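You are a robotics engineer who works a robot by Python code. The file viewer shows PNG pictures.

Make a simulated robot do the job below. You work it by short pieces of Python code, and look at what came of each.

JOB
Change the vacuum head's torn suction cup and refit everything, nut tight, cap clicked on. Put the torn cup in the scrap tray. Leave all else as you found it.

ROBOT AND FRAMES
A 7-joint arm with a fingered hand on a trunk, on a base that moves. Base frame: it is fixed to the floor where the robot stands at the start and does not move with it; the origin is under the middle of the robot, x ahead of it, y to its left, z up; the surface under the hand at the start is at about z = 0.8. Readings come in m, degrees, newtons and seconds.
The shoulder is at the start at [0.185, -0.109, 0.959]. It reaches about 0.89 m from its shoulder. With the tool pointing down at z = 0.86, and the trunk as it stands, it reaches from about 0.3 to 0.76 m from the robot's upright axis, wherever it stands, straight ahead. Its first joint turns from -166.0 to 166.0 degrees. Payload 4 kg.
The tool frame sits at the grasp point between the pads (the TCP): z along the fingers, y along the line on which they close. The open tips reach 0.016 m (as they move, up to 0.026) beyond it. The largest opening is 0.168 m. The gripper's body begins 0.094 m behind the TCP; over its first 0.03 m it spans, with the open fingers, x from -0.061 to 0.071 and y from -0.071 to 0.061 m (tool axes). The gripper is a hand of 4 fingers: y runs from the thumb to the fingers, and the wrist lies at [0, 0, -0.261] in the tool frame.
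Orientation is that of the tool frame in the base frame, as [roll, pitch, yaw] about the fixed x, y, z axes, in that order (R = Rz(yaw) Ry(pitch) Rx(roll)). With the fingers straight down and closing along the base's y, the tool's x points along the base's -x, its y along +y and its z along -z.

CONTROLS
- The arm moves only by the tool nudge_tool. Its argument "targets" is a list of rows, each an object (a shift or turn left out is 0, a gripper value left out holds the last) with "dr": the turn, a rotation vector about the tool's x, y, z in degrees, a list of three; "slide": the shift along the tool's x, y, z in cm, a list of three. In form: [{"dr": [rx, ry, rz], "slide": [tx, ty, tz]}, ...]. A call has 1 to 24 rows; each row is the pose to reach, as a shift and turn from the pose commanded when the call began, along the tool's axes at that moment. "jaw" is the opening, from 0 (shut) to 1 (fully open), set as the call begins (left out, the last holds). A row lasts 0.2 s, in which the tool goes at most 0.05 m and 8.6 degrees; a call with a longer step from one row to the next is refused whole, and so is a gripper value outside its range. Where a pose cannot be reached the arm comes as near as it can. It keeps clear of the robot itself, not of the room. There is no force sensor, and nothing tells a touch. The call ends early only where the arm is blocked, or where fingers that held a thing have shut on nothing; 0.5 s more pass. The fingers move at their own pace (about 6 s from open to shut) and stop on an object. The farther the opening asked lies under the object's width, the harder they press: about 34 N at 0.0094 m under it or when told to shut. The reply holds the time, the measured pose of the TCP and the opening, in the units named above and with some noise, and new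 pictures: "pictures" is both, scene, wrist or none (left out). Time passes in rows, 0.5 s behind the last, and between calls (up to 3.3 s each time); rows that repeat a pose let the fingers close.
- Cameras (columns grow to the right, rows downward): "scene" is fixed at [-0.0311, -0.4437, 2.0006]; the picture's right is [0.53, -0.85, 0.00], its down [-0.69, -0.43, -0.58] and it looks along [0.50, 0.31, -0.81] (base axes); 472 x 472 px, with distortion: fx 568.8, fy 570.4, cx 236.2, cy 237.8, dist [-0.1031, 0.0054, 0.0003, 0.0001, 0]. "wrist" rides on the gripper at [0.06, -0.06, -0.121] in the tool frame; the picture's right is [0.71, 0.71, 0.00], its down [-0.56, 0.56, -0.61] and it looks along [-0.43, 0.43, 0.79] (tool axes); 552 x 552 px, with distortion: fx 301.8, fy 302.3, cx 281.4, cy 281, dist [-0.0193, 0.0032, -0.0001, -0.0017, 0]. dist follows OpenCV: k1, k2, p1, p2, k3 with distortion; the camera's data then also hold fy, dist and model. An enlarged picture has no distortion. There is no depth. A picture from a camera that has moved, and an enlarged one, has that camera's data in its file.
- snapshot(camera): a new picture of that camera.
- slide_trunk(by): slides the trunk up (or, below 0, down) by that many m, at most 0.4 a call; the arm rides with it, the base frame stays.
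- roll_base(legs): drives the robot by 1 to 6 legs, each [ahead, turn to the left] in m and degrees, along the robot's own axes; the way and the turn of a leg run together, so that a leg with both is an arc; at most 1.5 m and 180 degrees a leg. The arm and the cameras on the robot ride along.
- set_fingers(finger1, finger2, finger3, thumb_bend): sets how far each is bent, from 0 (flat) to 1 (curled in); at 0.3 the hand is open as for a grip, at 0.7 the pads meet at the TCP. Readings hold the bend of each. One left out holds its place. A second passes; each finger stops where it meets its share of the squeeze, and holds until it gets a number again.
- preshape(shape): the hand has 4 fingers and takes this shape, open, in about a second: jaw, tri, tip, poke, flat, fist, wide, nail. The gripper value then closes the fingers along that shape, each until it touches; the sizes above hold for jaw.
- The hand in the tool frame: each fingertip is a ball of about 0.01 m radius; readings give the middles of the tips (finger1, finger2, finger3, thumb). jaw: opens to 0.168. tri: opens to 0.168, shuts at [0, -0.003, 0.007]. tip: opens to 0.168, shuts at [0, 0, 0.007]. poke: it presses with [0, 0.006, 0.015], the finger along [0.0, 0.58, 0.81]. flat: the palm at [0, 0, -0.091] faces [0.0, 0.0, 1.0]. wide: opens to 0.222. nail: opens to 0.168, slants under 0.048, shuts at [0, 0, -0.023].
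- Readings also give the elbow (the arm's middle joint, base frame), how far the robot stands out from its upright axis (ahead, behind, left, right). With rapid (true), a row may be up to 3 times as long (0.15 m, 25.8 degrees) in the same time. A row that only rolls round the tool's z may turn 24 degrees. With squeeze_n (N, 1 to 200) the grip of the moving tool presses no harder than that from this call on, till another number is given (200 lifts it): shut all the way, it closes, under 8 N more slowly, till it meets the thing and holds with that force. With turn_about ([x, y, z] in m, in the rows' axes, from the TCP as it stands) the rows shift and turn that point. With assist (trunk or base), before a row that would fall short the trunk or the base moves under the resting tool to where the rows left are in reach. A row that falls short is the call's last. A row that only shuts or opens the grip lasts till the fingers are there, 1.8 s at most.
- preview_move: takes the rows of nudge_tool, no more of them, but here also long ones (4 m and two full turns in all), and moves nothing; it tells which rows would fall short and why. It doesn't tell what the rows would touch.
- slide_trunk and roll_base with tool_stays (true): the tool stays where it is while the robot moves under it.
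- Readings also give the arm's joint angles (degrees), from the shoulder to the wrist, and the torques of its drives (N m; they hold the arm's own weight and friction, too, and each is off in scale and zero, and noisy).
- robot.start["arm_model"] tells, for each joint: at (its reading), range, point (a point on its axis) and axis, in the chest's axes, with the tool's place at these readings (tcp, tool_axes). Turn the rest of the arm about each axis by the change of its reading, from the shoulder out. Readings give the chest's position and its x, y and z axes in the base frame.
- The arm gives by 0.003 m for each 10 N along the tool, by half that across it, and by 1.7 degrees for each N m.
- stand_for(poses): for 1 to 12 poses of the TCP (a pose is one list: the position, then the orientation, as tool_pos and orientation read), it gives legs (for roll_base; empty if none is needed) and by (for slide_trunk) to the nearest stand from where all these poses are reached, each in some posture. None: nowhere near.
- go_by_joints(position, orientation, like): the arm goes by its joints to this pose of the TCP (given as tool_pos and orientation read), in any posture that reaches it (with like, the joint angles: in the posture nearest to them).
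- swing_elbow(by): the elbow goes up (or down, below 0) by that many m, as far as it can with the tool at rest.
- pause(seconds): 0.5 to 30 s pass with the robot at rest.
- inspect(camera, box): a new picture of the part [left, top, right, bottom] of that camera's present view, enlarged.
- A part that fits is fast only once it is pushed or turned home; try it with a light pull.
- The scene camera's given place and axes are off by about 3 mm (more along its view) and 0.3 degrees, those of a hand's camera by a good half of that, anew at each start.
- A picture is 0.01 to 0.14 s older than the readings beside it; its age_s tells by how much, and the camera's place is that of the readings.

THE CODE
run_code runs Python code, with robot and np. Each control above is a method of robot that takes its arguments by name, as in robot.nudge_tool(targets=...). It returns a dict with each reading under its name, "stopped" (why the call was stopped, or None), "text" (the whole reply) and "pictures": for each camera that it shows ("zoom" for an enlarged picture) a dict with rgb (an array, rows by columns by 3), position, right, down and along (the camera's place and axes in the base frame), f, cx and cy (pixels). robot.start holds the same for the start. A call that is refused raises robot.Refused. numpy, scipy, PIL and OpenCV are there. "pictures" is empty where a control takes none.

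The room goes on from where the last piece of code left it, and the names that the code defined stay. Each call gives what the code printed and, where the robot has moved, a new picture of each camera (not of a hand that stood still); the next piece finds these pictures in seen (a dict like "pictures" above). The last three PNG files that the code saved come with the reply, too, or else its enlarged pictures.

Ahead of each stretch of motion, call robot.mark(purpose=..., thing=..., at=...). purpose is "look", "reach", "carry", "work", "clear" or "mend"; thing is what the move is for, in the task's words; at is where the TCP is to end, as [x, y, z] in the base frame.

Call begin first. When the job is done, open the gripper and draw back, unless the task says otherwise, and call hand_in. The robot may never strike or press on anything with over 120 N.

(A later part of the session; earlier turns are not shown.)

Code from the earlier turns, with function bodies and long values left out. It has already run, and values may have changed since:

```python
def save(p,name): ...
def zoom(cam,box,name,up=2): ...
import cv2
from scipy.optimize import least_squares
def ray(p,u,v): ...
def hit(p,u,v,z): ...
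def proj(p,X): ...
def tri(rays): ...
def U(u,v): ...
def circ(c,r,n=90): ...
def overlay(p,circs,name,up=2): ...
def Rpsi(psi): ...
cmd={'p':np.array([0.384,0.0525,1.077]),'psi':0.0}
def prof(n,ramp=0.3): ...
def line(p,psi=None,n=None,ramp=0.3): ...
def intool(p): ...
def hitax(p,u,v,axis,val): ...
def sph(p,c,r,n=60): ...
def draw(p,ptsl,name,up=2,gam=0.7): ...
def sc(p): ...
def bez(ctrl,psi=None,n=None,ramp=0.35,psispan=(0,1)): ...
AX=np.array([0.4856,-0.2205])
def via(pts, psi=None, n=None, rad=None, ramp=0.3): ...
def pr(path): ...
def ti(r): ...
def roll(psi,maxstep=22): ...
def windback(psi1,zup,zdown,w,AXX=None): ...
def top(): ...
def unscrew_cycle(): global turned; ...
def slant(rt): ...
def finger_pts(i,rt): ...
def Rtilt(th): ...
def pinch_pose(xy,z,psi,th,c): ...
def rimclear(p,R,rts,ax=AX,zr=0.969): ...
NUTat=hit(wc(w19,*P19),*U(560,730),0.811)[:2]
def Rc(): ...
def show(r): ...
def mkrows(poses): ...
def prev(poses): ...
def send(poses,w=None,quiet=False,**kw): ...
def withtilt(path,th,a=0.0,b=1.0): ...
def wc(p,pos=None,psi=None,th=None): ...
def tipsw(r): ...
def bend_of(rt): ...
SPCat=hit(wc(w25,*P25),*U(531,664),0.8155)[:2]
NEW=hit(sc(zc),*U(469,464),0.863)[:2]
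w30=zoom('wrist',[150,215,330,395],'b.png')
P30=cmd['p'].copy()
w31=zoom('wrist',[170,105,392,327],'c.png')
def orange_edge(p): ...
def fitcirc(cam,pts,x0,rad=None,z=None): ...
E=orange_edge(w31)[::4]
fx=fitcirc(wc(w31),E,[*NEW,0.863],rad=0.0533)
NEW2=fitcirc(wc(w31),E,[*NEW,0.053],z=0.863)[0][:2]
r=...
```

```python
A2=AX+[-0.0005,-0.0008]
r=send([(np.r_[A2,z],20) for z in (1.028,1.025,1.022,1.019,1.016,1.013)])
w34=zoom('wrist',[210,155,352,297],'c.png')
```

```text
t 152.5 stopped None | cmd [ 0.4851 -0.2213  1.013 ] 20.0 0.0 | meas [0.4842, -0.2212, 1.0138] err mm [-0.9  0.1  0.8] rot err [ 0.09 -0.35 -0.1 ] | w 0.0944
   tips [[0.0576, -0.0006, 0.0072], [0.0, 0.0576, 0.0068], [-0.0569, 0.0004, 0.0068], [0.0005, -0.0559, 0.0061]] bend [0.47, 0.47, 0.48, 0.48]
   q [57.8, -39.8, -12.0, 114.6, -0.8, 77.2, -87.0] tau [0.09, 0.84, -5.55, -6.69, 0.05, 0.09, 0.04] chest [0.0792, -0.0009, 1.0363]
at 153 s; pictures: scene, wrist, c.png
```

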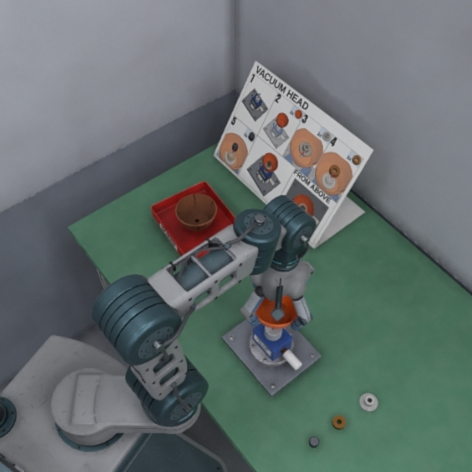

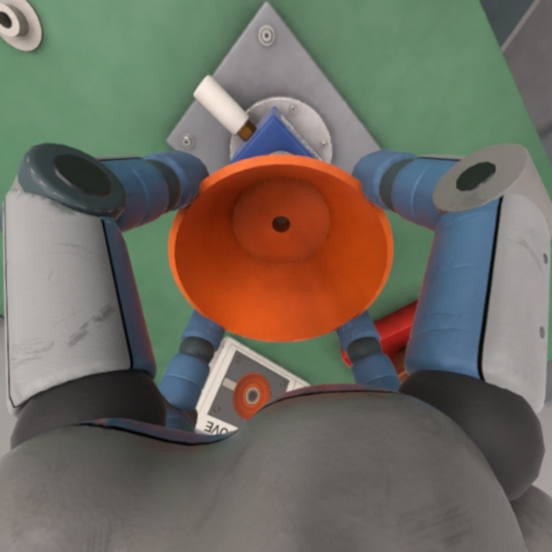

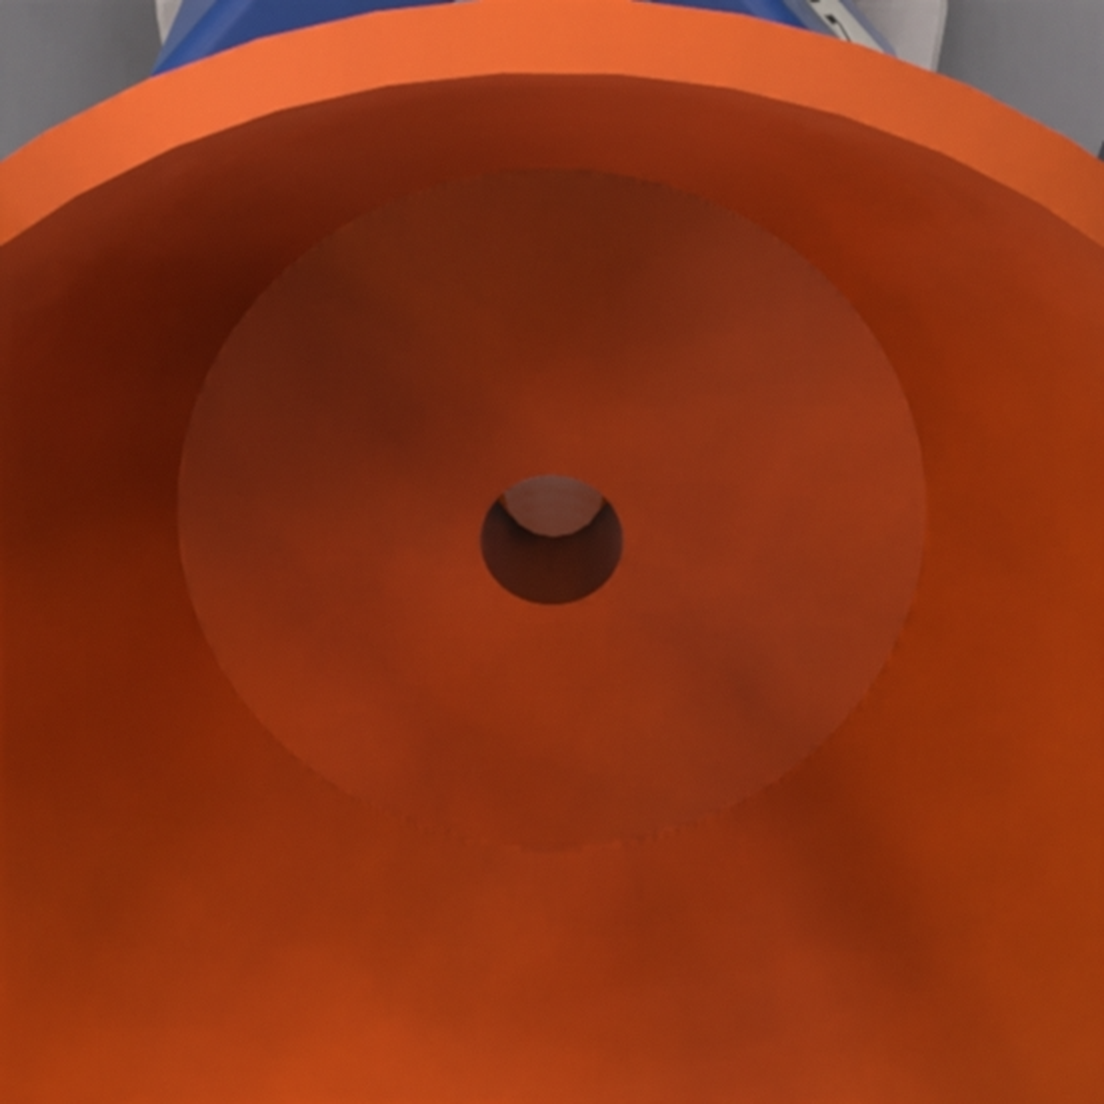

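```python
r=send(line([*A2,0.965],None,9,ramp=0.4))
w35=zoom('wrist',[150,120,412,382],'c.png')
s35=zoom('scene',[236,273,315,352],'b.png')
```

```text
t 154.9 stopped None | cmd [ 0.4851 -0.2213  0.965 ] 20.0 0.0 | meas [0.4855, -0.2219, 0.9673] err mm [ 0.4 -0.6  2.3] rot err [-0.01 -0.32 -0.1 ] | w 0.0941
   tips [[0.0576, -0.0006, 0.0072], [0.0, 0.0576, 0.0068], [-0.0569, 0.0004, 0.0068], [0.0005, -0.0559, 0.0061]] bend [0.47, 0.47, 0.48, 0.48]
   q [58.0, -40.5, -9.9, 122.1, -0.4, 67.7, -87.1] tau [0.2, 0.34, -5.5, -5.81, 0.0, 0.06, 0.01] chest [0.079, -0.0009, 1.0363]
at 155 s; pictures: scene, wrist, c.png, b.png
```

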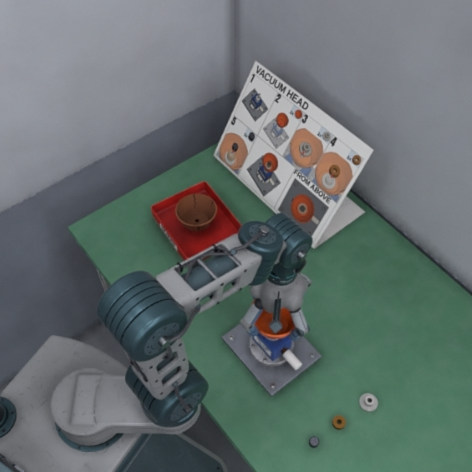

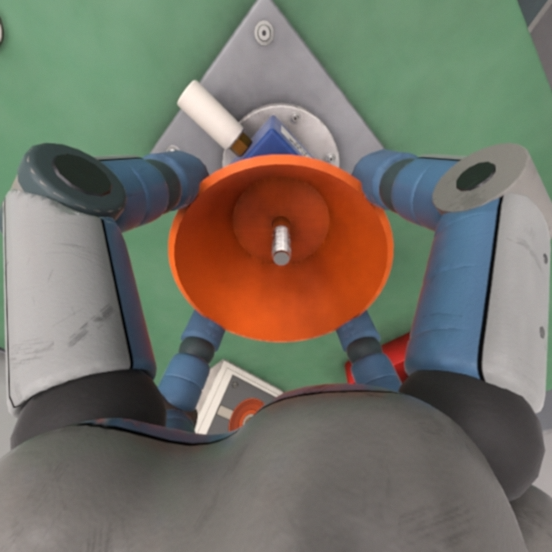

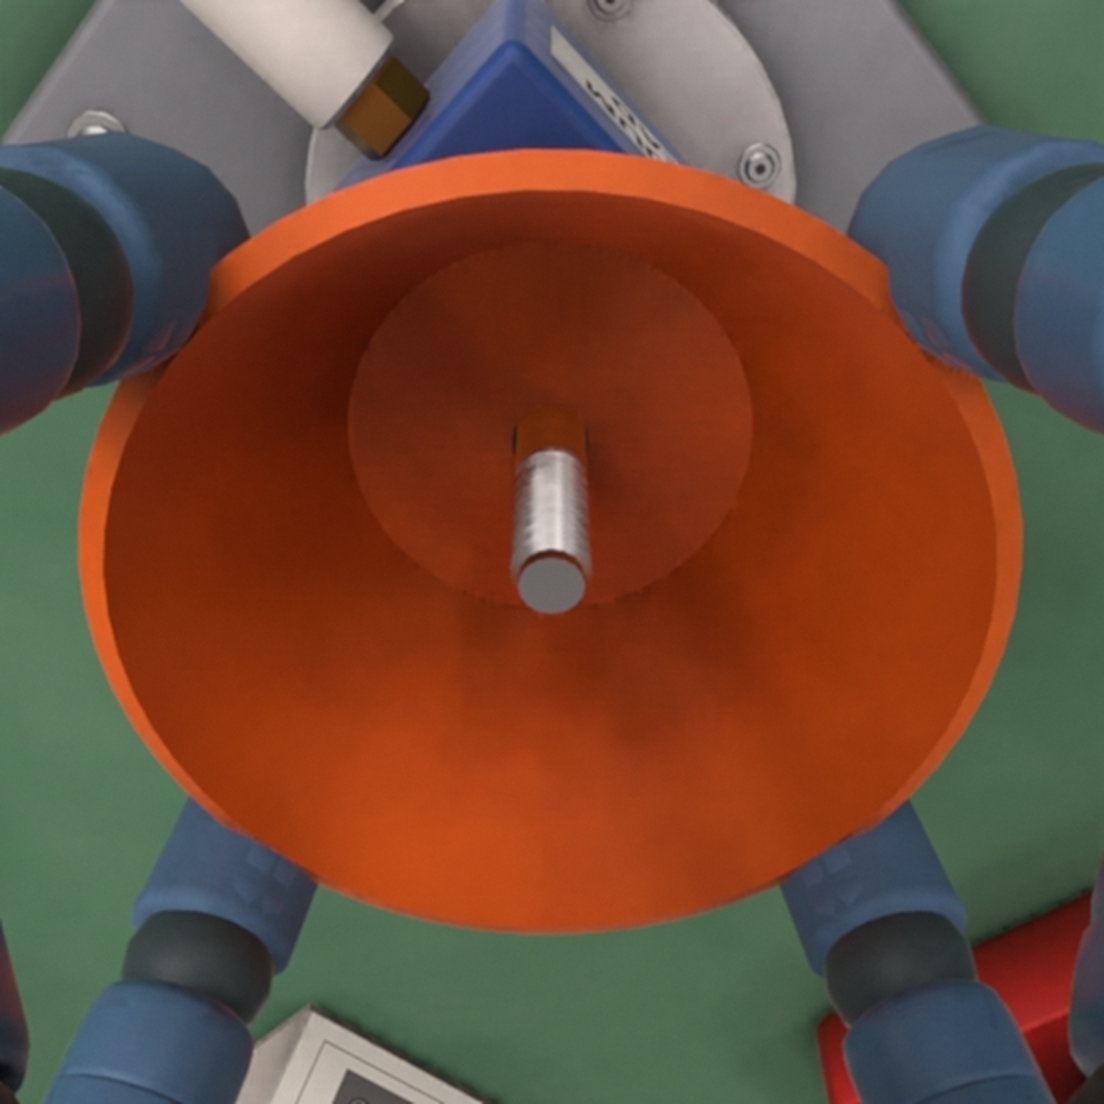

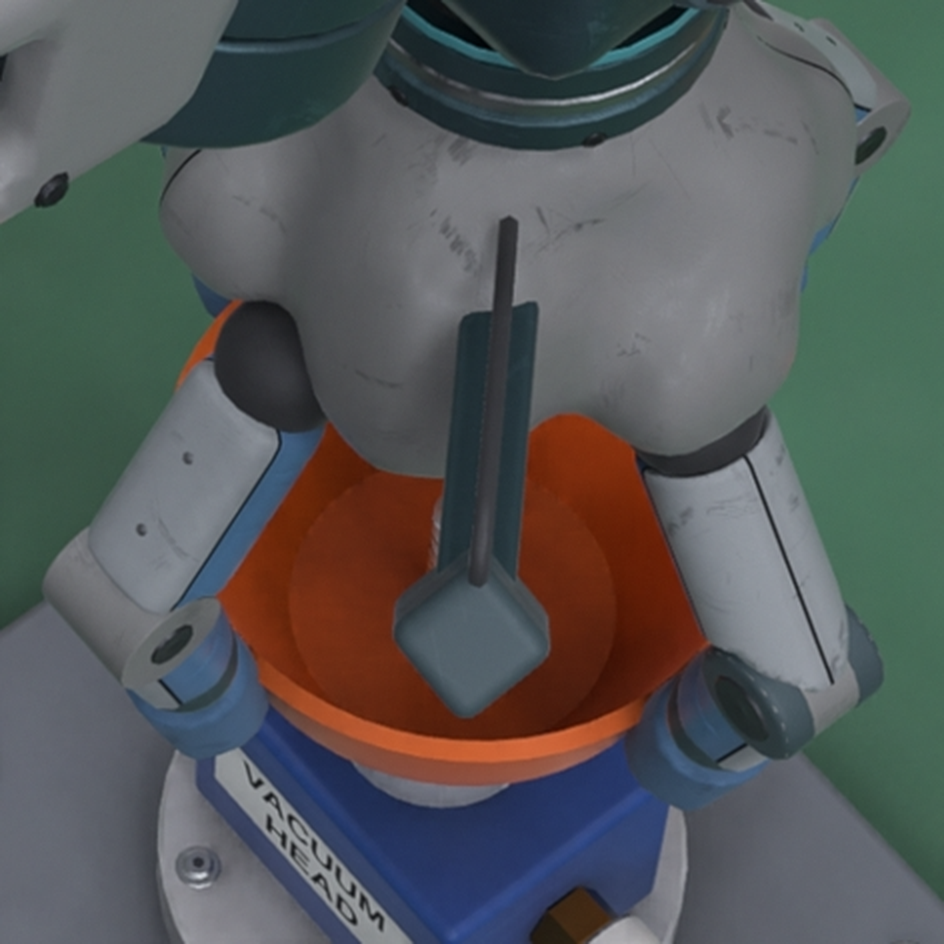

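```python
robot.mark(purpose='clear',thing='new cup',at=[*A2,1.0])
r=send([(np.r_[A2,z],20) for z in (0.9657,0.9664,0.967,0.9675,0.969,0.974,0.984,0.997)],w=0.114)
w36=zoom('wrist',[170,105,392,327],'a.png');P36=cmd['p'].copy()
path=via([[*A2,1.02],[*SPCat,1.02],[*SPCat,0.836]],20,20,[(0.02,0.06),(0.09,0.12)],ramp=0.35)
for p,ps in path: print(p,round(np.linalg.norm(p[:2]-AX),3),np.array(rimclear(p,Rpsi(ps),[0.064]*4))[:,0])
t=prev(path);print(t)
if t.startswith('every') and not r['stopped']:
    robot.mark(purpose='reach',thing='spacer',at=[*SPCat,0.8203])
    r=send(path,w=0.028);ti(r)
    w37=zoom('wrist',[210,165,352,307],'c.png')
    s37=zoom('scene',[236,283,315,362],'b.png')
```

```text
t 157.5 stopped None | cmd [ 0.4851 -0.2213  0.997 ] 20.0 0.0 | meas [0.4849, -0.2207, 0.9983] err mm [-0.2  0.6  1.3] rot err [-0.01 -0.32 -0.1 ] | w 0.1134
   tips [[0.0659, 0.0004, 0.0064], [-0.0001, 0.0655, 0.007], [-0.0669, -0.0001, 0.0066], [0.0001, -0.0668, 0.0063]] bend [0.43, 0.43, 0.43, 0.43]
   q [57.5, -39.9, -11.8, 117.5, -0.2, 74.1, -87.3] tau [-0.46, 0.15, -5.37, -6.82, 0.06, 0.02, 0.02] chest [0.0791, -0.0009, 1.0363]
[ 0.4851 -0.2213  0.9992] 0.001 [11.9 11.3 11.7 12.2]
[ 0.4851 -0.2227  1.0056] 0.002 [17.4 16.7 17.7 18.5]
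[ 0.4851 -0.2308  1.0128] 0.01 [23.6 22.3 25.6 28.5]
[ 0.485  -0.2455  1.0173] 0.025 [27.8 28.  33.4 40.6]
[ 0.485  -0.2653  1.0196] 0.045 [31.  35.8 43.1 56.2]
[ 0.4849 -0.2895  1.02  ] 0.069 [36.2 37.8 57.5 76.4]
[ 0.4849 -0.3182  1.02  ] 0.098 [ 48.9  30.2  78.5 102. ]
[ 0.4848 -0.3491  1.02  ] 0.129 [ 69.2  33.8 104.1 130.8]
[ 0.4847 -0.38    1.0199] 0.159 [ 93.7  52.  131.5 160.3]
[ 0.4847 -0.4103  1.0147] 0.19 [118.3  74.1 158.1 188.6]
[ 0.4846 -0.4364  0.9987] 0.216 [139.   93.4 180.3 212. ]
[ 0.4846 -0.4538  0.9734] 0.233 [153.9 104.  195.8 228.2]
[ 0.4845 -0.4628  0.9439] 0.242 [162.1 105.6 207.  239.3]
[ 0.4845 -0.4661  0.9154] 0.246 [165.1 106.2 214.5 247.6]
[ 0.4845 -0.4665  0.8912] 0.246 [167.5 109.5 218.7 254.3]
[ 0.4845 -0.4665  0.8713] 0.246 [171.5 114.9 222.  259.5]
[ 0.4845 -0.4665  0.8559] 0.246 [175.8 119.7 225.6 263.5]
[ 0.4845 -0.4665  0.8448] 0.246 [179.  124.  228.7 266.4]
[ 0.4845 -0.4665  0.8382] 0.246 [181.1 126.8 230.6 268.2]
[ 0.4845 -0.4665  0.836 ] 0.246 [181.9 127.7 231.2 268.9]
every row is in reach
fingertips at the last pose, as now bent (base frame): [[0.422, -0.444, 0.829], [0.507, -0.404, 0.83], [0.547, -0.489, 0.83], [0.461, -0.529, 0.83]]
t 161.8 stopped None | cmd [ 0.4845 -0.4665  0.836 ] 20.0 0.0 | meas [0.4832, -0.4673, 0.8361] err mm [-1.3 -0.8  0.1] rot err [ 0.03 -0.22 -0.1 ] | w 0.0275
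   tips [[0.0247, 0.0002, 0.0073], [-0.0003, 0.0233, 0.0066], [-0.0231, 0.0002, 0.0068], [0.0003, -0.0229, 0.0066]] bend [0.63, 0.63, 0.63, 0.63]
   q [72.5, -26.1, 33.2, 93.2, -0.2, 53.6, -116.2] tau [0.05, 0.52, -14.36, -6.28, 0.01, -0.08, -0.03] chest [0.0792, -0.0011, 1.0369]
   r_t [24.7 23.3 23.1 22.9] tip z [0.8288 0.8295 0.8293 0.8295]
at 162 s; pictures: scene, wrist, a.png, c.png, b.png
```

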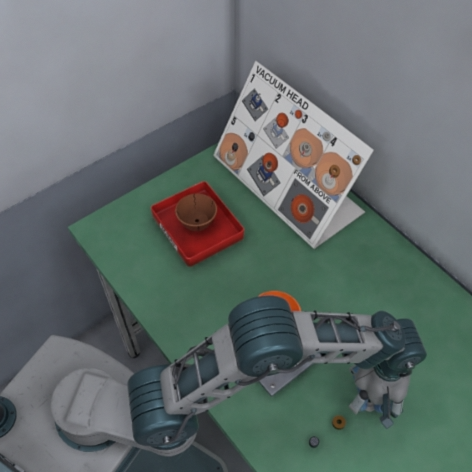

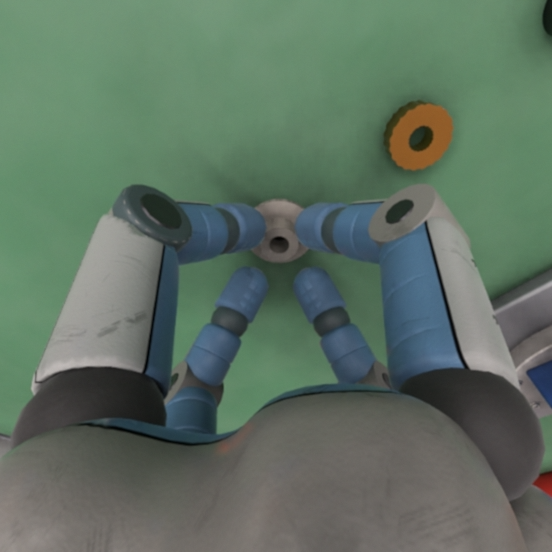

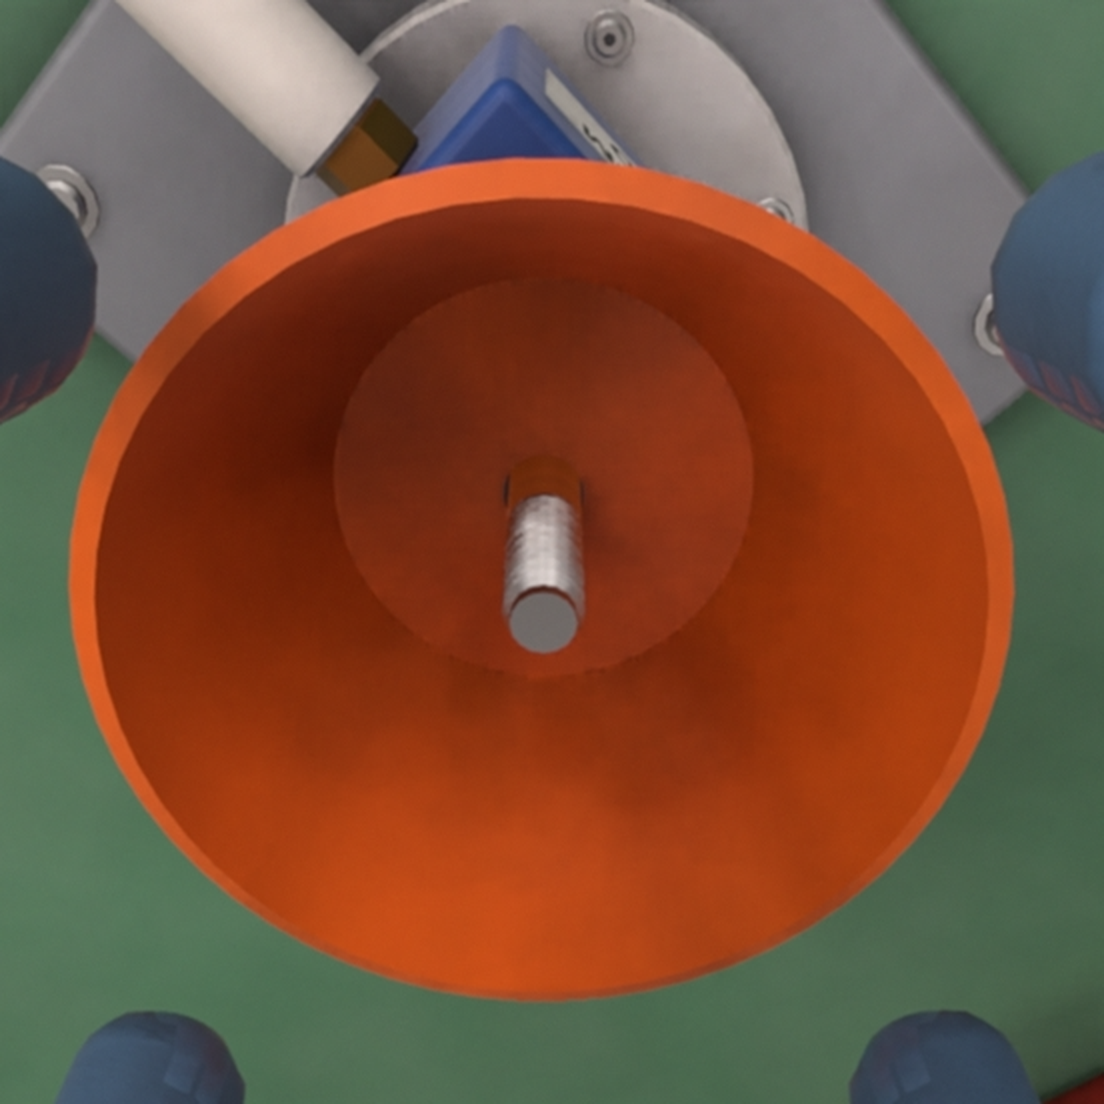

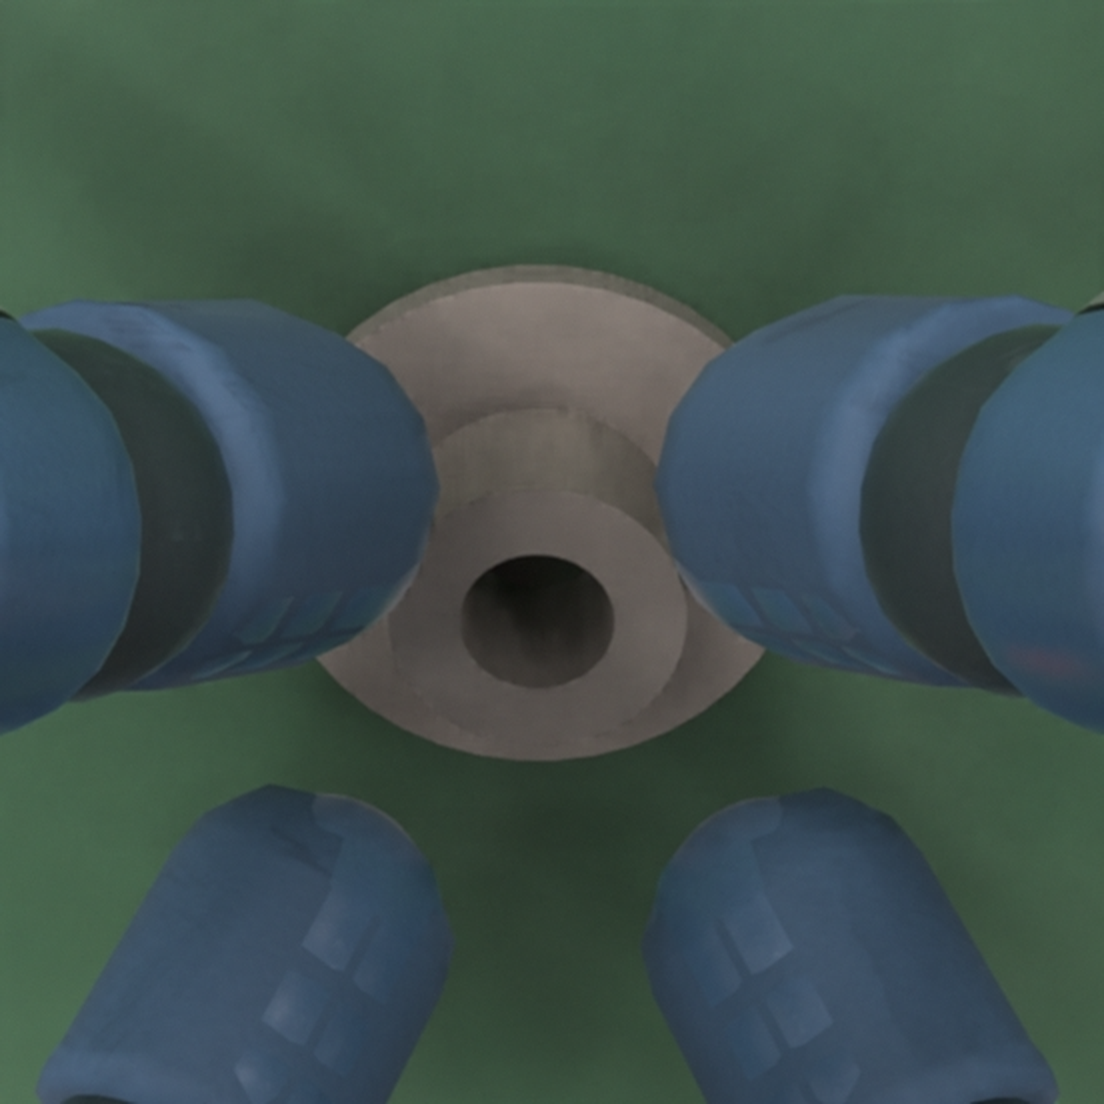

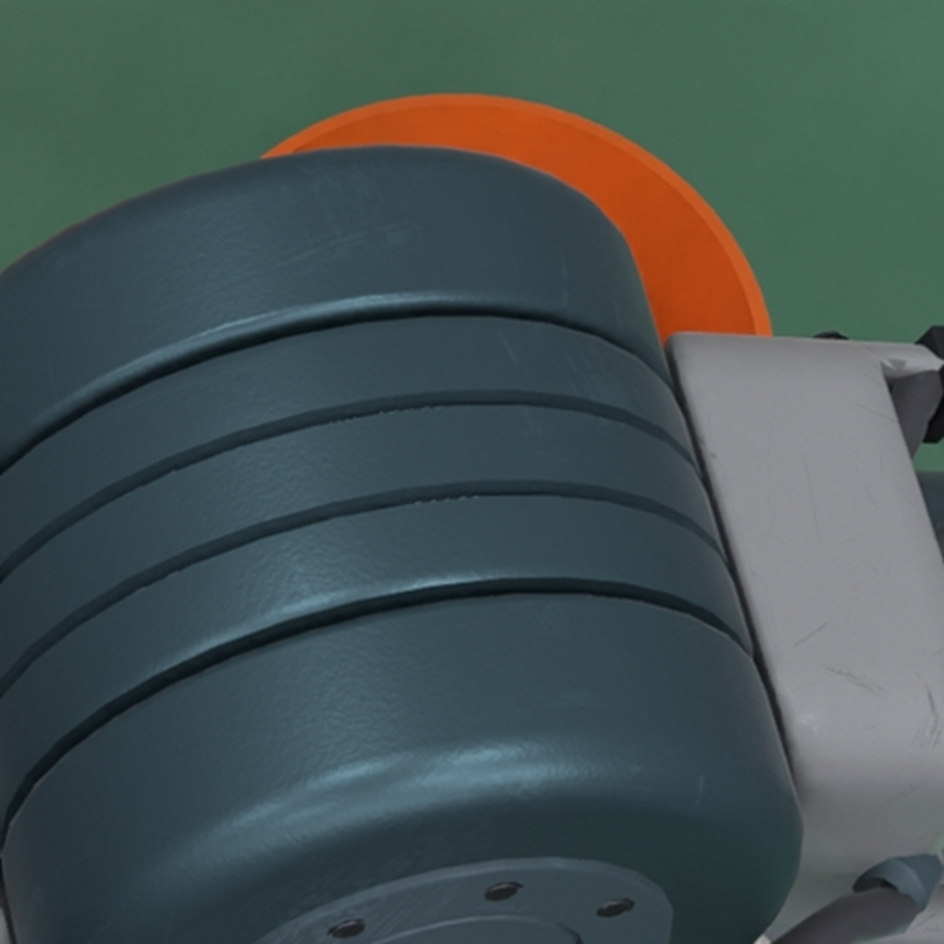

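```python
X=hit(wc(w37),*U(538,622),0.8155);print(X)
print('stud via w36',hit(wc(w36,P36,20),*U(544,622),0.9586))
NUTat2=hit(wc(seen['wrist']),421,138.5,0.811);print('nut',NUTat2,NUTat)
r=send(line([*X[:2],0.820],None,4));ti(r)
r=send(line([*X[:2],0.820],None,1),w=0.0,squeeze_n=7);ti(r)
w38=zoom('wrist',[210,165,352,307],'c.png')
```

```text
[ 0.485  -0.4671  0.8155]
stud via w36 [ 0.4857 -0.2216  0.9586]
nut [ 0.4096 -0.4311  0.811 ] [ 0.4089 -0.4296]
t 162.9 stopped None | cmd [ 0.485  -0.4671  0.82  ] 20.0 0.0 | meas [0.4846, -0.4669, 0.8203] err mm [-0.4  0.2  0.3] rot err [ 0.06 -0.13 -0.1 ] | w 0.0275
   tips [[0.0247, 0.0002, 0.0073], [-0.0003, 0.0233, 0.0066], [-0.0231, 0.0002, 0.0068], [0.0003, -0.0229, 0.0066]] bend [0.63, 0.63, 0.63, 0.63]
   q [72.4, -25.9, 35.2, 93.3, -0.2, 51.4, -116.3] tau [0.08, 0.17, -15.07, -5.9, 0.0, -0.07, 0.0] chest [0.0792, -0.0012, 1.0369]
   r_t [24.7 23.3 23.1 22.9] tip z [0.813  0.8137 0.8135 0.8137]
t 164.0 stopped None | cmd [ 0.485  -0.4671  0.82  ] 20.0 0.0 | meas [0.4846, -0.4668, 0.8207] err mm [-0.4  0.3  0.7] rot err [ 0.03 -0.22 -0.1 ] | w 0.0186
   tips [[0.0179, 0.0004, 0.0058], [-0.0003, 0.0177, 0.0067], [-0.0172, 0.0004, 0.0061], [-0.0003, -0.0165, 0.0062]] bend [0.66, 0.66, 0.66, 0.66]
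   q [72.4, -25.9, 35.2, 93.4, -0.2, 51.4, -116.3] tau [0.24, 0.14, -14.5, -5.81, -0.05, -0.03, 0.0] chest [0.0791, -0.0011, 1.0369]
   r_t [17.9 17.7 17.2 16.5] tip z [0.8149 0.814  0.8146 0.8145]
at 164 s; pictures: scene, wrist, c.png
```

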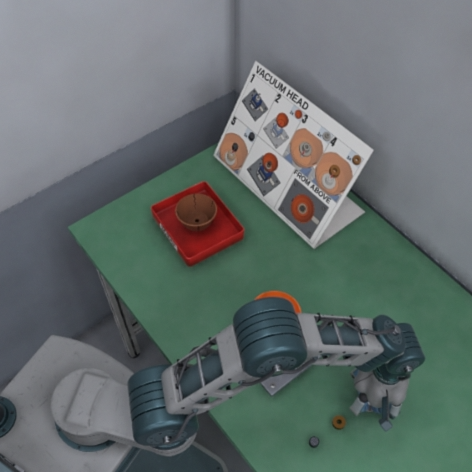

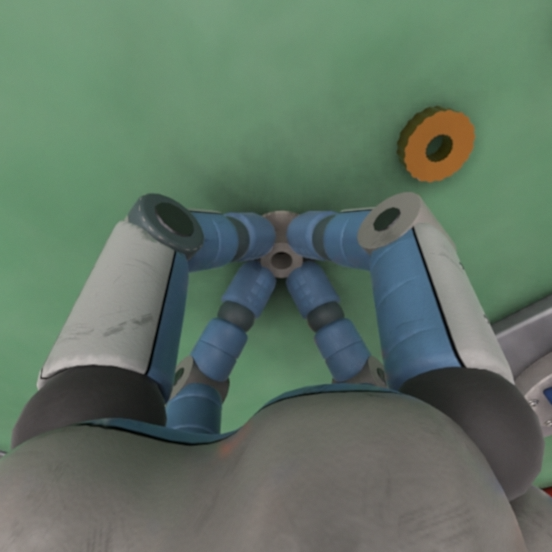

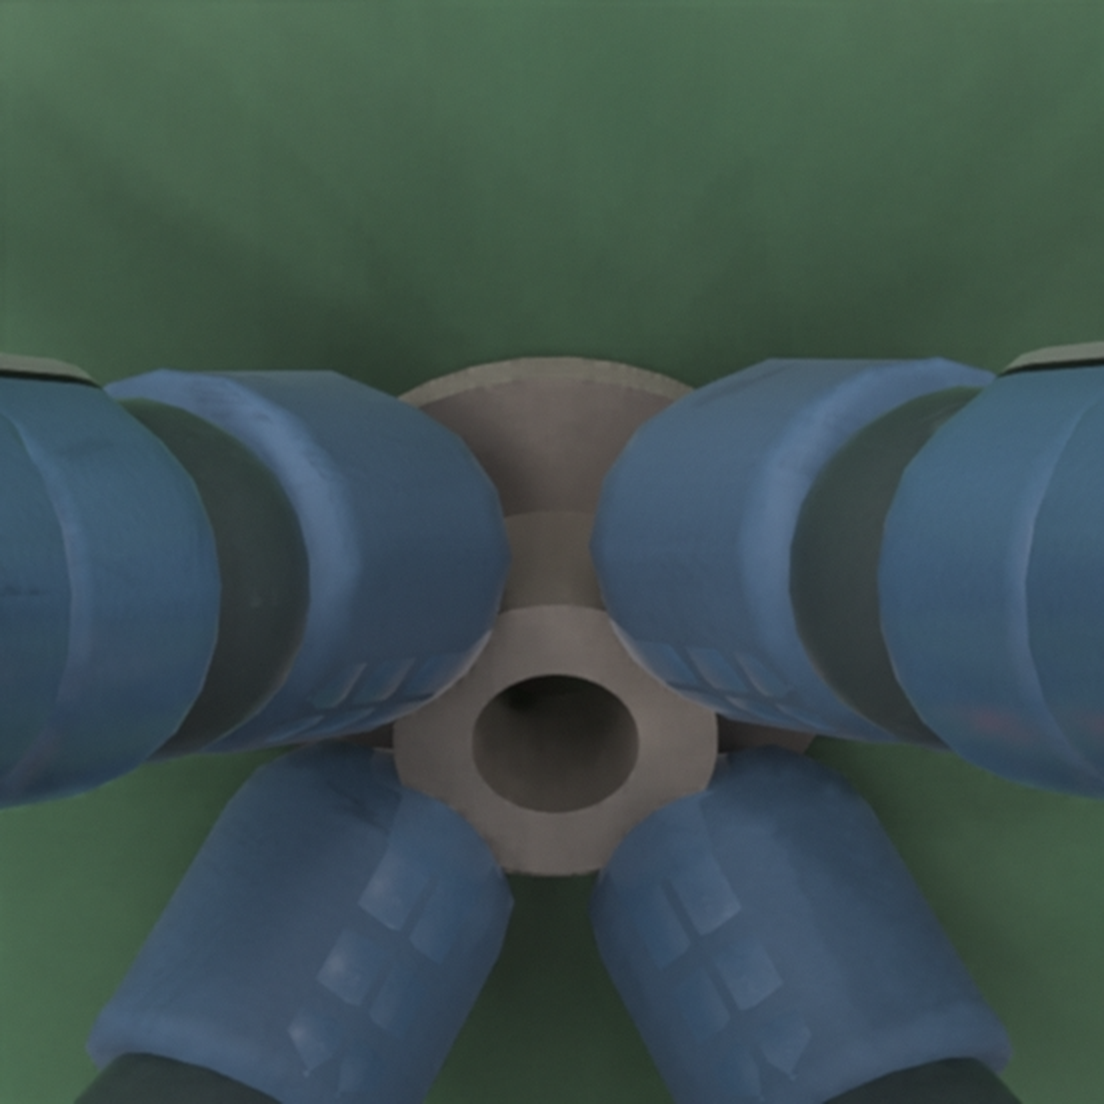

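```python
A2=np.array([0.4856,-0.2214])
robot.mark(purpose='carry',thing='spacer',at=[*A2,0.956])
r=send(line(cmd['p']+[0,0,0.014],None,3));ti(r)
w39=zoom('wrist',[210,165,352,307],'b.png')
def patch_shift(a,b,box):
    A=cv2.cvtColor(np.asarray(a['rgb']).astype(np.uint8),cv2.COLOR_RGB2GRAY);B=cv2.cvtColor(np.asarray(b['rgb']).astype(np.uint8),cv2.COLOR_RGB2GRAY)
    l,t,rr,bb=[v//2 for v in box];m=cv2.matchTemplate(B,A[t:bb,l:rr],cv2.TM_CCOEFF_NORMED);_,s,_,loc=cv2.minMaxLoc(m);return 2*(loc[0]-l),2*(loc[1]-t),s
sh=patch_shift(w38,w39,(455,660,655,830));print(sh)
if abs(sh[0])<8 and abs(sh[1])<10 and sh[2]>0.7:
    path=via([[*cmd['p'][:2],1.02],[*A2,1.02],[*A2,0.988]],20,19,[(0.12,0.09),(0.05,0.03)],ramp=0.38)
    pr(path);t=prev(path);print(t)
    if t.startswith('every'):
        r=send(path);ti(r)
        w40=zoom('wrist',[210,145,352,287],'c.png')
        w40b=zoom('wrist',[150,100,412,362],'a.png')
```

```text
t 164.9 stopped None | cmd [ 0.485  -0.4671  0.834 ] 20.0 0.0 | meas [0.4845, -0.468, 0.8336] err mm [-0.5 -0.9 -0.4] rot err [ 0.03 -0.22 -0.1 ] | w 0.0185
   tips [[0.0179, 0.0004, 0.0058], [-0.0003, 0.0177, 0.0067], [-0.0172, 0.0004, 0.0061], [-0.0003, -0.0165, 0.0062]] bend [0.66, 0.66, 0.67, 0.66]
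   q [72.3, -25.7, 33.6, 93.1, -0.2, 53.3, -116.3] tau [-0.09, 0.21, -14.52, -6.07, -0.04, 0.03, 0.0] chest [0.0791, -0.0011, 1.0369]
   r_t [17.9 17.7 17.2 16.5] tip z [0.8278 0.8269 0.8275 0.8274]
(0, 0, 0.9868252873420715)
[ 0.485  -0.4671  0.8364] 20 0.247
[ 0.485  -0.4671  0.8436] 20 0.247
[ 0.485  -0.4671  0.8557] 20 0.247
[ 0.485  -0.4671  0.8726] 20 0.247
[ 0.485  -0.4671  0.8943] 20 0.247
[ 0.485  -0.4663  0.9208] 20 0.246
[ 0.485  -0.4616  0.9518] 20 0.241
[ 0.485  -0.4487  0.9839] 20 0.228
[ 0.4851 -0.4243  1.0084] 20 0.204
[ 0.4852 -0.3915  1.0191] 20 0.171
[ 0.4852 -0.3567  1.02  ] 20 0.136
[ 0.4853 -0.3219  1.02  ] 20 0.101
[ 0.4854 -0.2905  1.02  ] 20 0.07
[ 0.4855 -0.264   1.0198] 20 0.043
[ 0.4855 -0.2426  1.0163] 20 0.022
[ 0.4856 -0.2281  1.008 ] 20 0.008
[ 0.4856 -0.2223  0.9976] 20 0.002
[ 0.4856 -0.2214  0.9904] 20 0.001
[ 0.4856 -0.2214  0.988 ] 20 0.001
every row is in reach
fingertips at the last pose, as now bent (base frame): [[0.468, -0.215, 0.983], [0.492, -0.204, 0.983], [0.501, -0.227, 0.983], [0.479, -0.237, 0.983]]
t 169.2 stopped None | cmd [ 0.4856 -0.2214  0.988 ] 20.0 0.0 | meas [0.4855, -0.2203, 0.9895] err mm [-0.1  1.1  1.5] rot err [ 0.03 -0.22 -0.1 ] | w 0.0185
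   tips [[0.0179, 0.0004, 0.0058], [-0.0003, 0.0177, 0.0067], [-0.0172, 0.0004, 0.0061], [-0.0003, -0.0165, 0.0062]] bend [0.66, 0.66, 0.67, 0.66]
   q [57.9, -40.5, -11.0, 118.8, -0.2, 72.2, -87.2] tau [-0.47, 0.41, -5.76, -6.9, -0.11, 0.07, 0.05] chest [0.0792, -0.001, 1.0366]
   r_t [17.9 17.7 17.2 16.5] tip z [0.9837 0.9828 0.9834 0.9833]
at 169 s; pictures: scene, wrist, b.png, c.png, a.png
```

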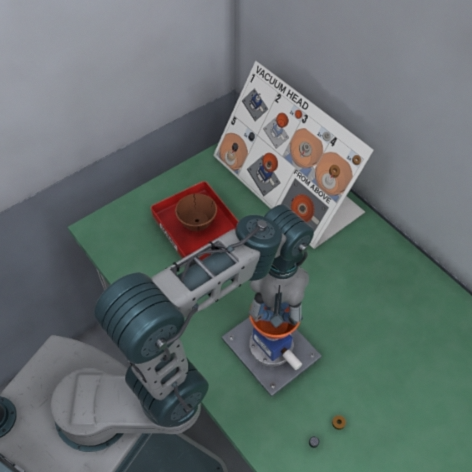

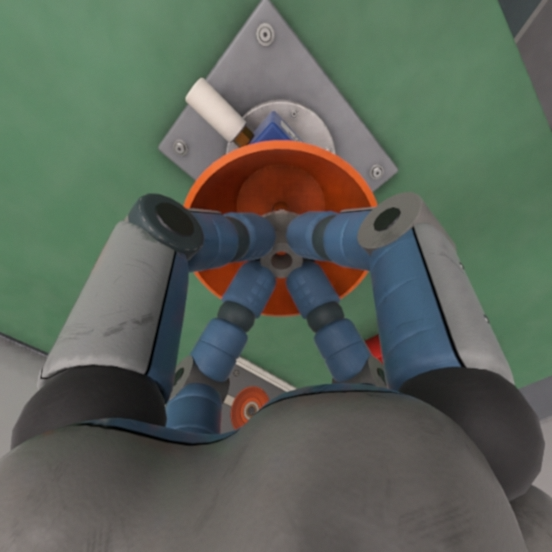

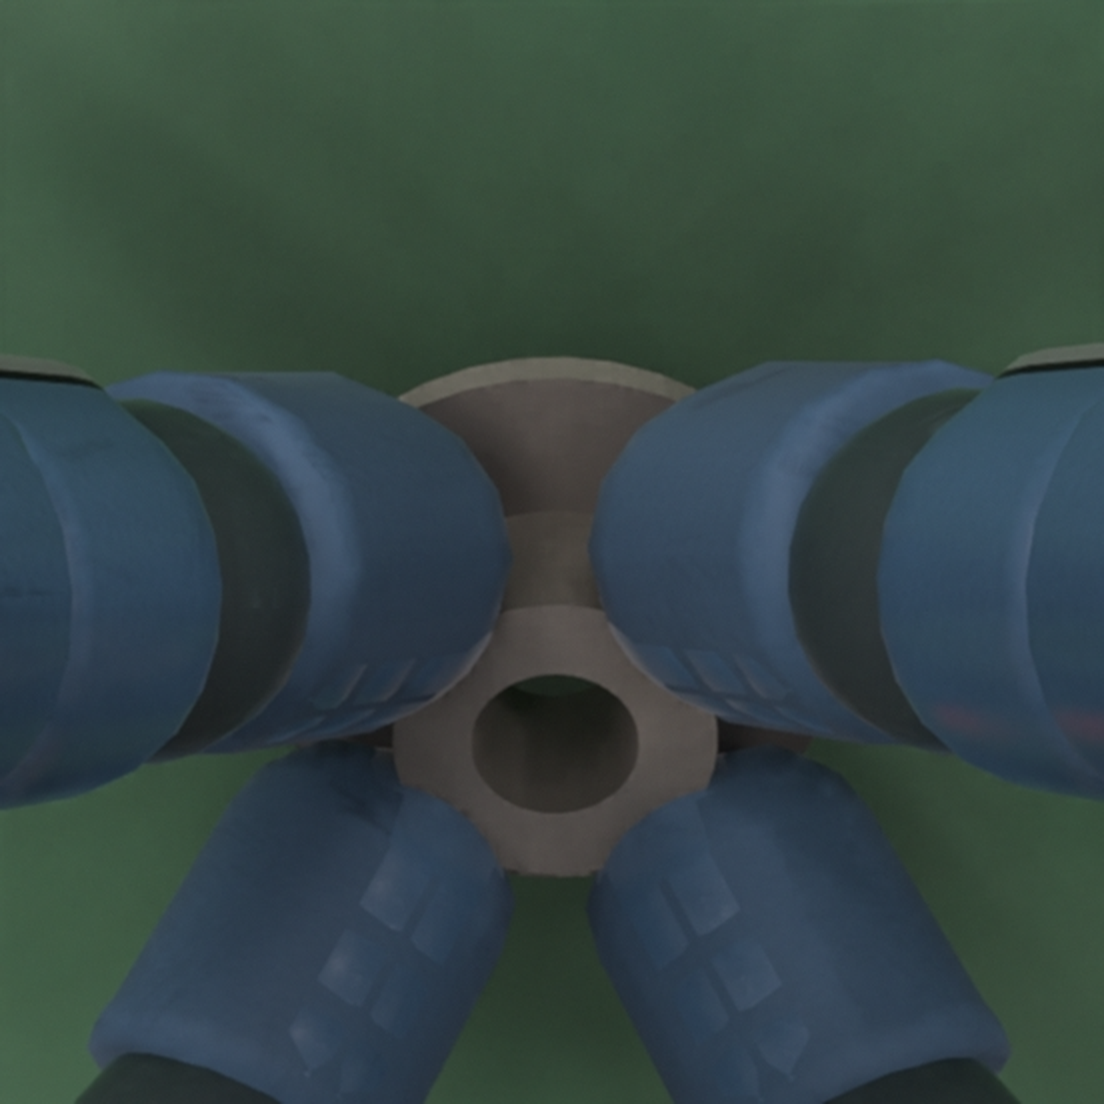

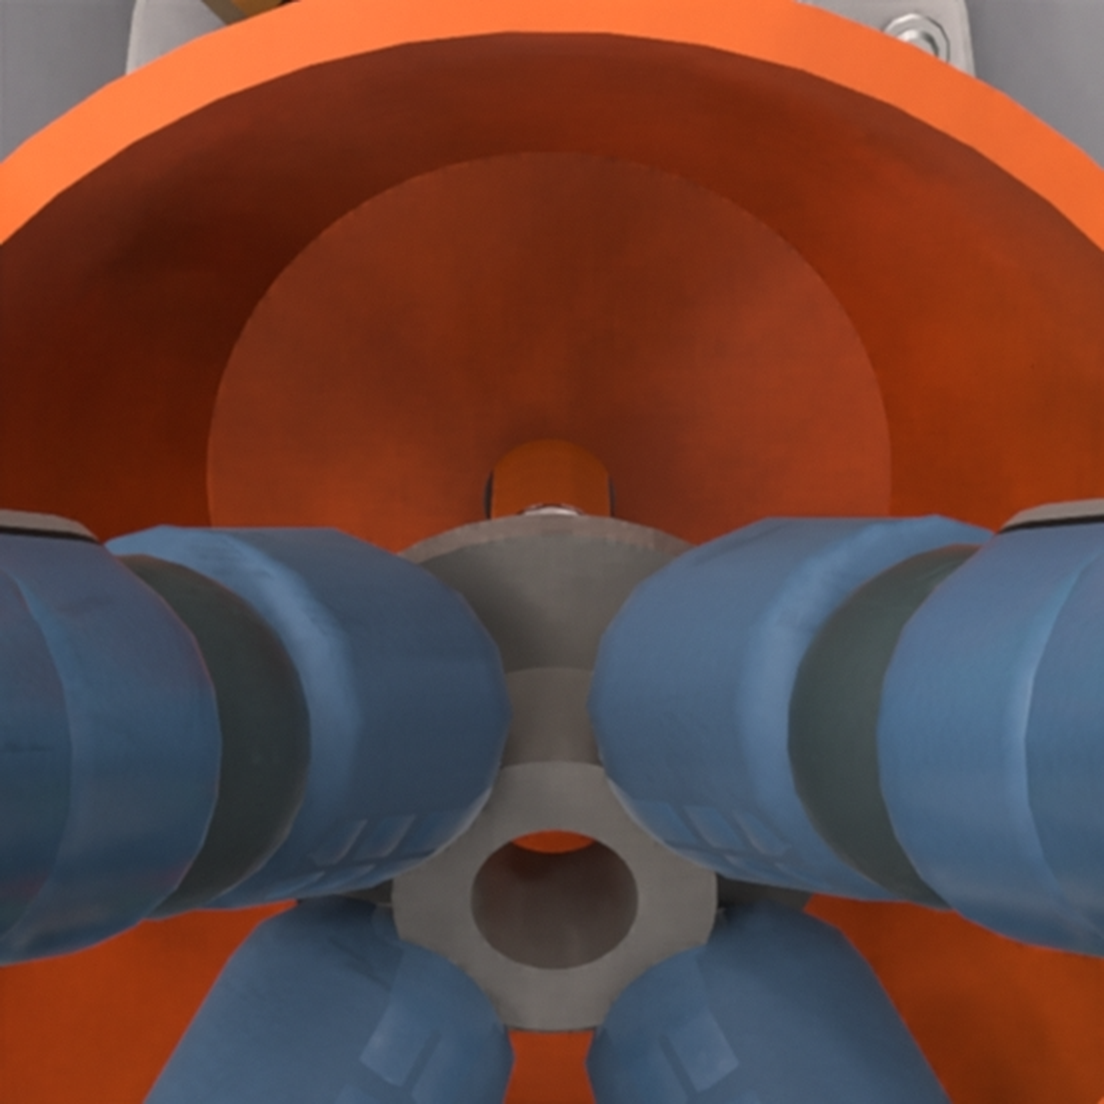

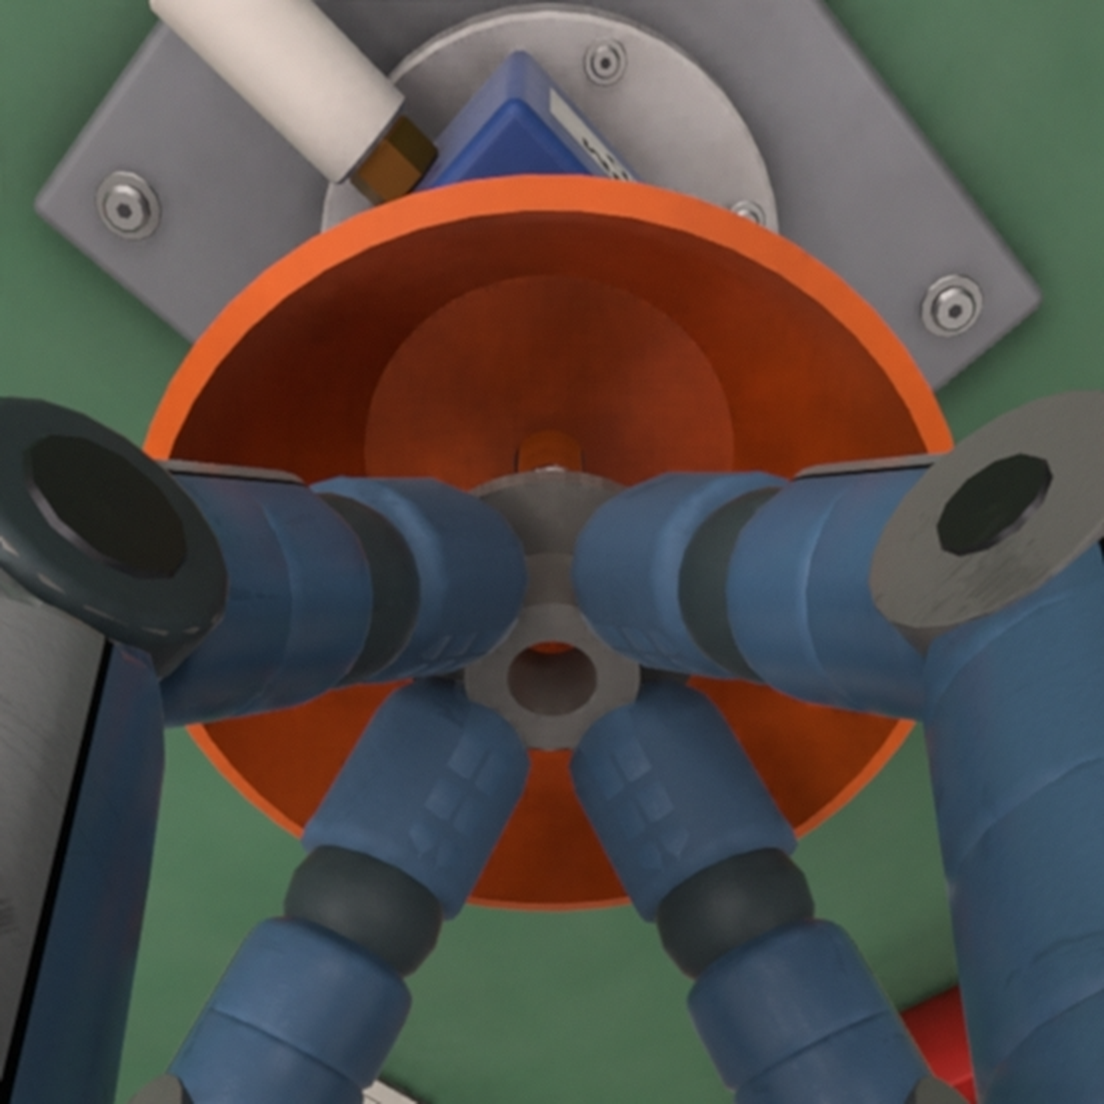

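```python
def rimfit(p,z0=0.969):
    cam=wc(p);g=np.asarray(p['rgb']).astype(float);s=cv2.GaussianBlur(g[...,0]-g[...,1],(0,0),0.7)
    from scipy.ndimage import map_coordinates
    pts=[]
    for a in np.linspace(0,2*np.pi,180,endpoint=False):
        rr=np.linspace(0.0505,0.0565,61);uv=proj(cam,np.c_[A2[0]+rr*np.cos(a),A2[1]+rr*np.sin(a),np.full(61,z0)])
        if uv.min()<2 or uv.max()>g.shape[0]-3: continue
        v=map_coordinates(s,[uv[:,1],uv[:,0]],order=1);bl=map_coordinates(g[...,2]-g[...,0],[uv[:,1],uv[:,0]],order=1)
        if v[:8].min()>50 and v[-8:].max()<20:
            th=(v[:25].max()+v[-8:].mean())/2;i=np.where(v>th)[0].max();pts.append((uv[i]+uv[i+1])/2)
    return fitcirc(cam,np.array(pts),[*A2,z0],rad=0.0533),len(pts)
print(cmd['p'],rimfit(w40b))
print('floor',fitcirc(wc(w40),[U(207,480),U(891,470),U(549,151),U(290,262),U(808,262)],[*A2,0.029],z=0.9225))
print('hole',hit(wc(w40),*U(554.5,899),cmd['p'][2]-0.005), fitcirc(wc(w40),[U(471,899),U(638,899),U(555,830),U(555,969)],[*A2,0.983],rad=0.0055))
draw(wc(w40),[circ((*A2,0.9225),0.029),circ((*A2,0.9225),0.0055,30),circ((*A2,0.983),0.0055,30),circ((*A2,0.9675),0.0055,30),circ((*A2,0.983),0.0106),circ((*A2,0.9705),0.0203),circ((*A2,0.9675),0.0203)],'a.png')
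```

```text
[ 0.4856 -0.2214  0.988 ] ((array([ 0.4855, -0.2214,  0.9687]), np.float64(0.051644572861709453)), 100)
floor (array([ 0.4854, -0.2214,  0.0291]), np.float64(0.013129427229714025))
hole [ 0.4854 -0.2209  0.983 ] (array([ 0.4863, -0.2205,  0.9817]), np.float64(0.004554283474447838))
at 169 s; pictures: a.png
```

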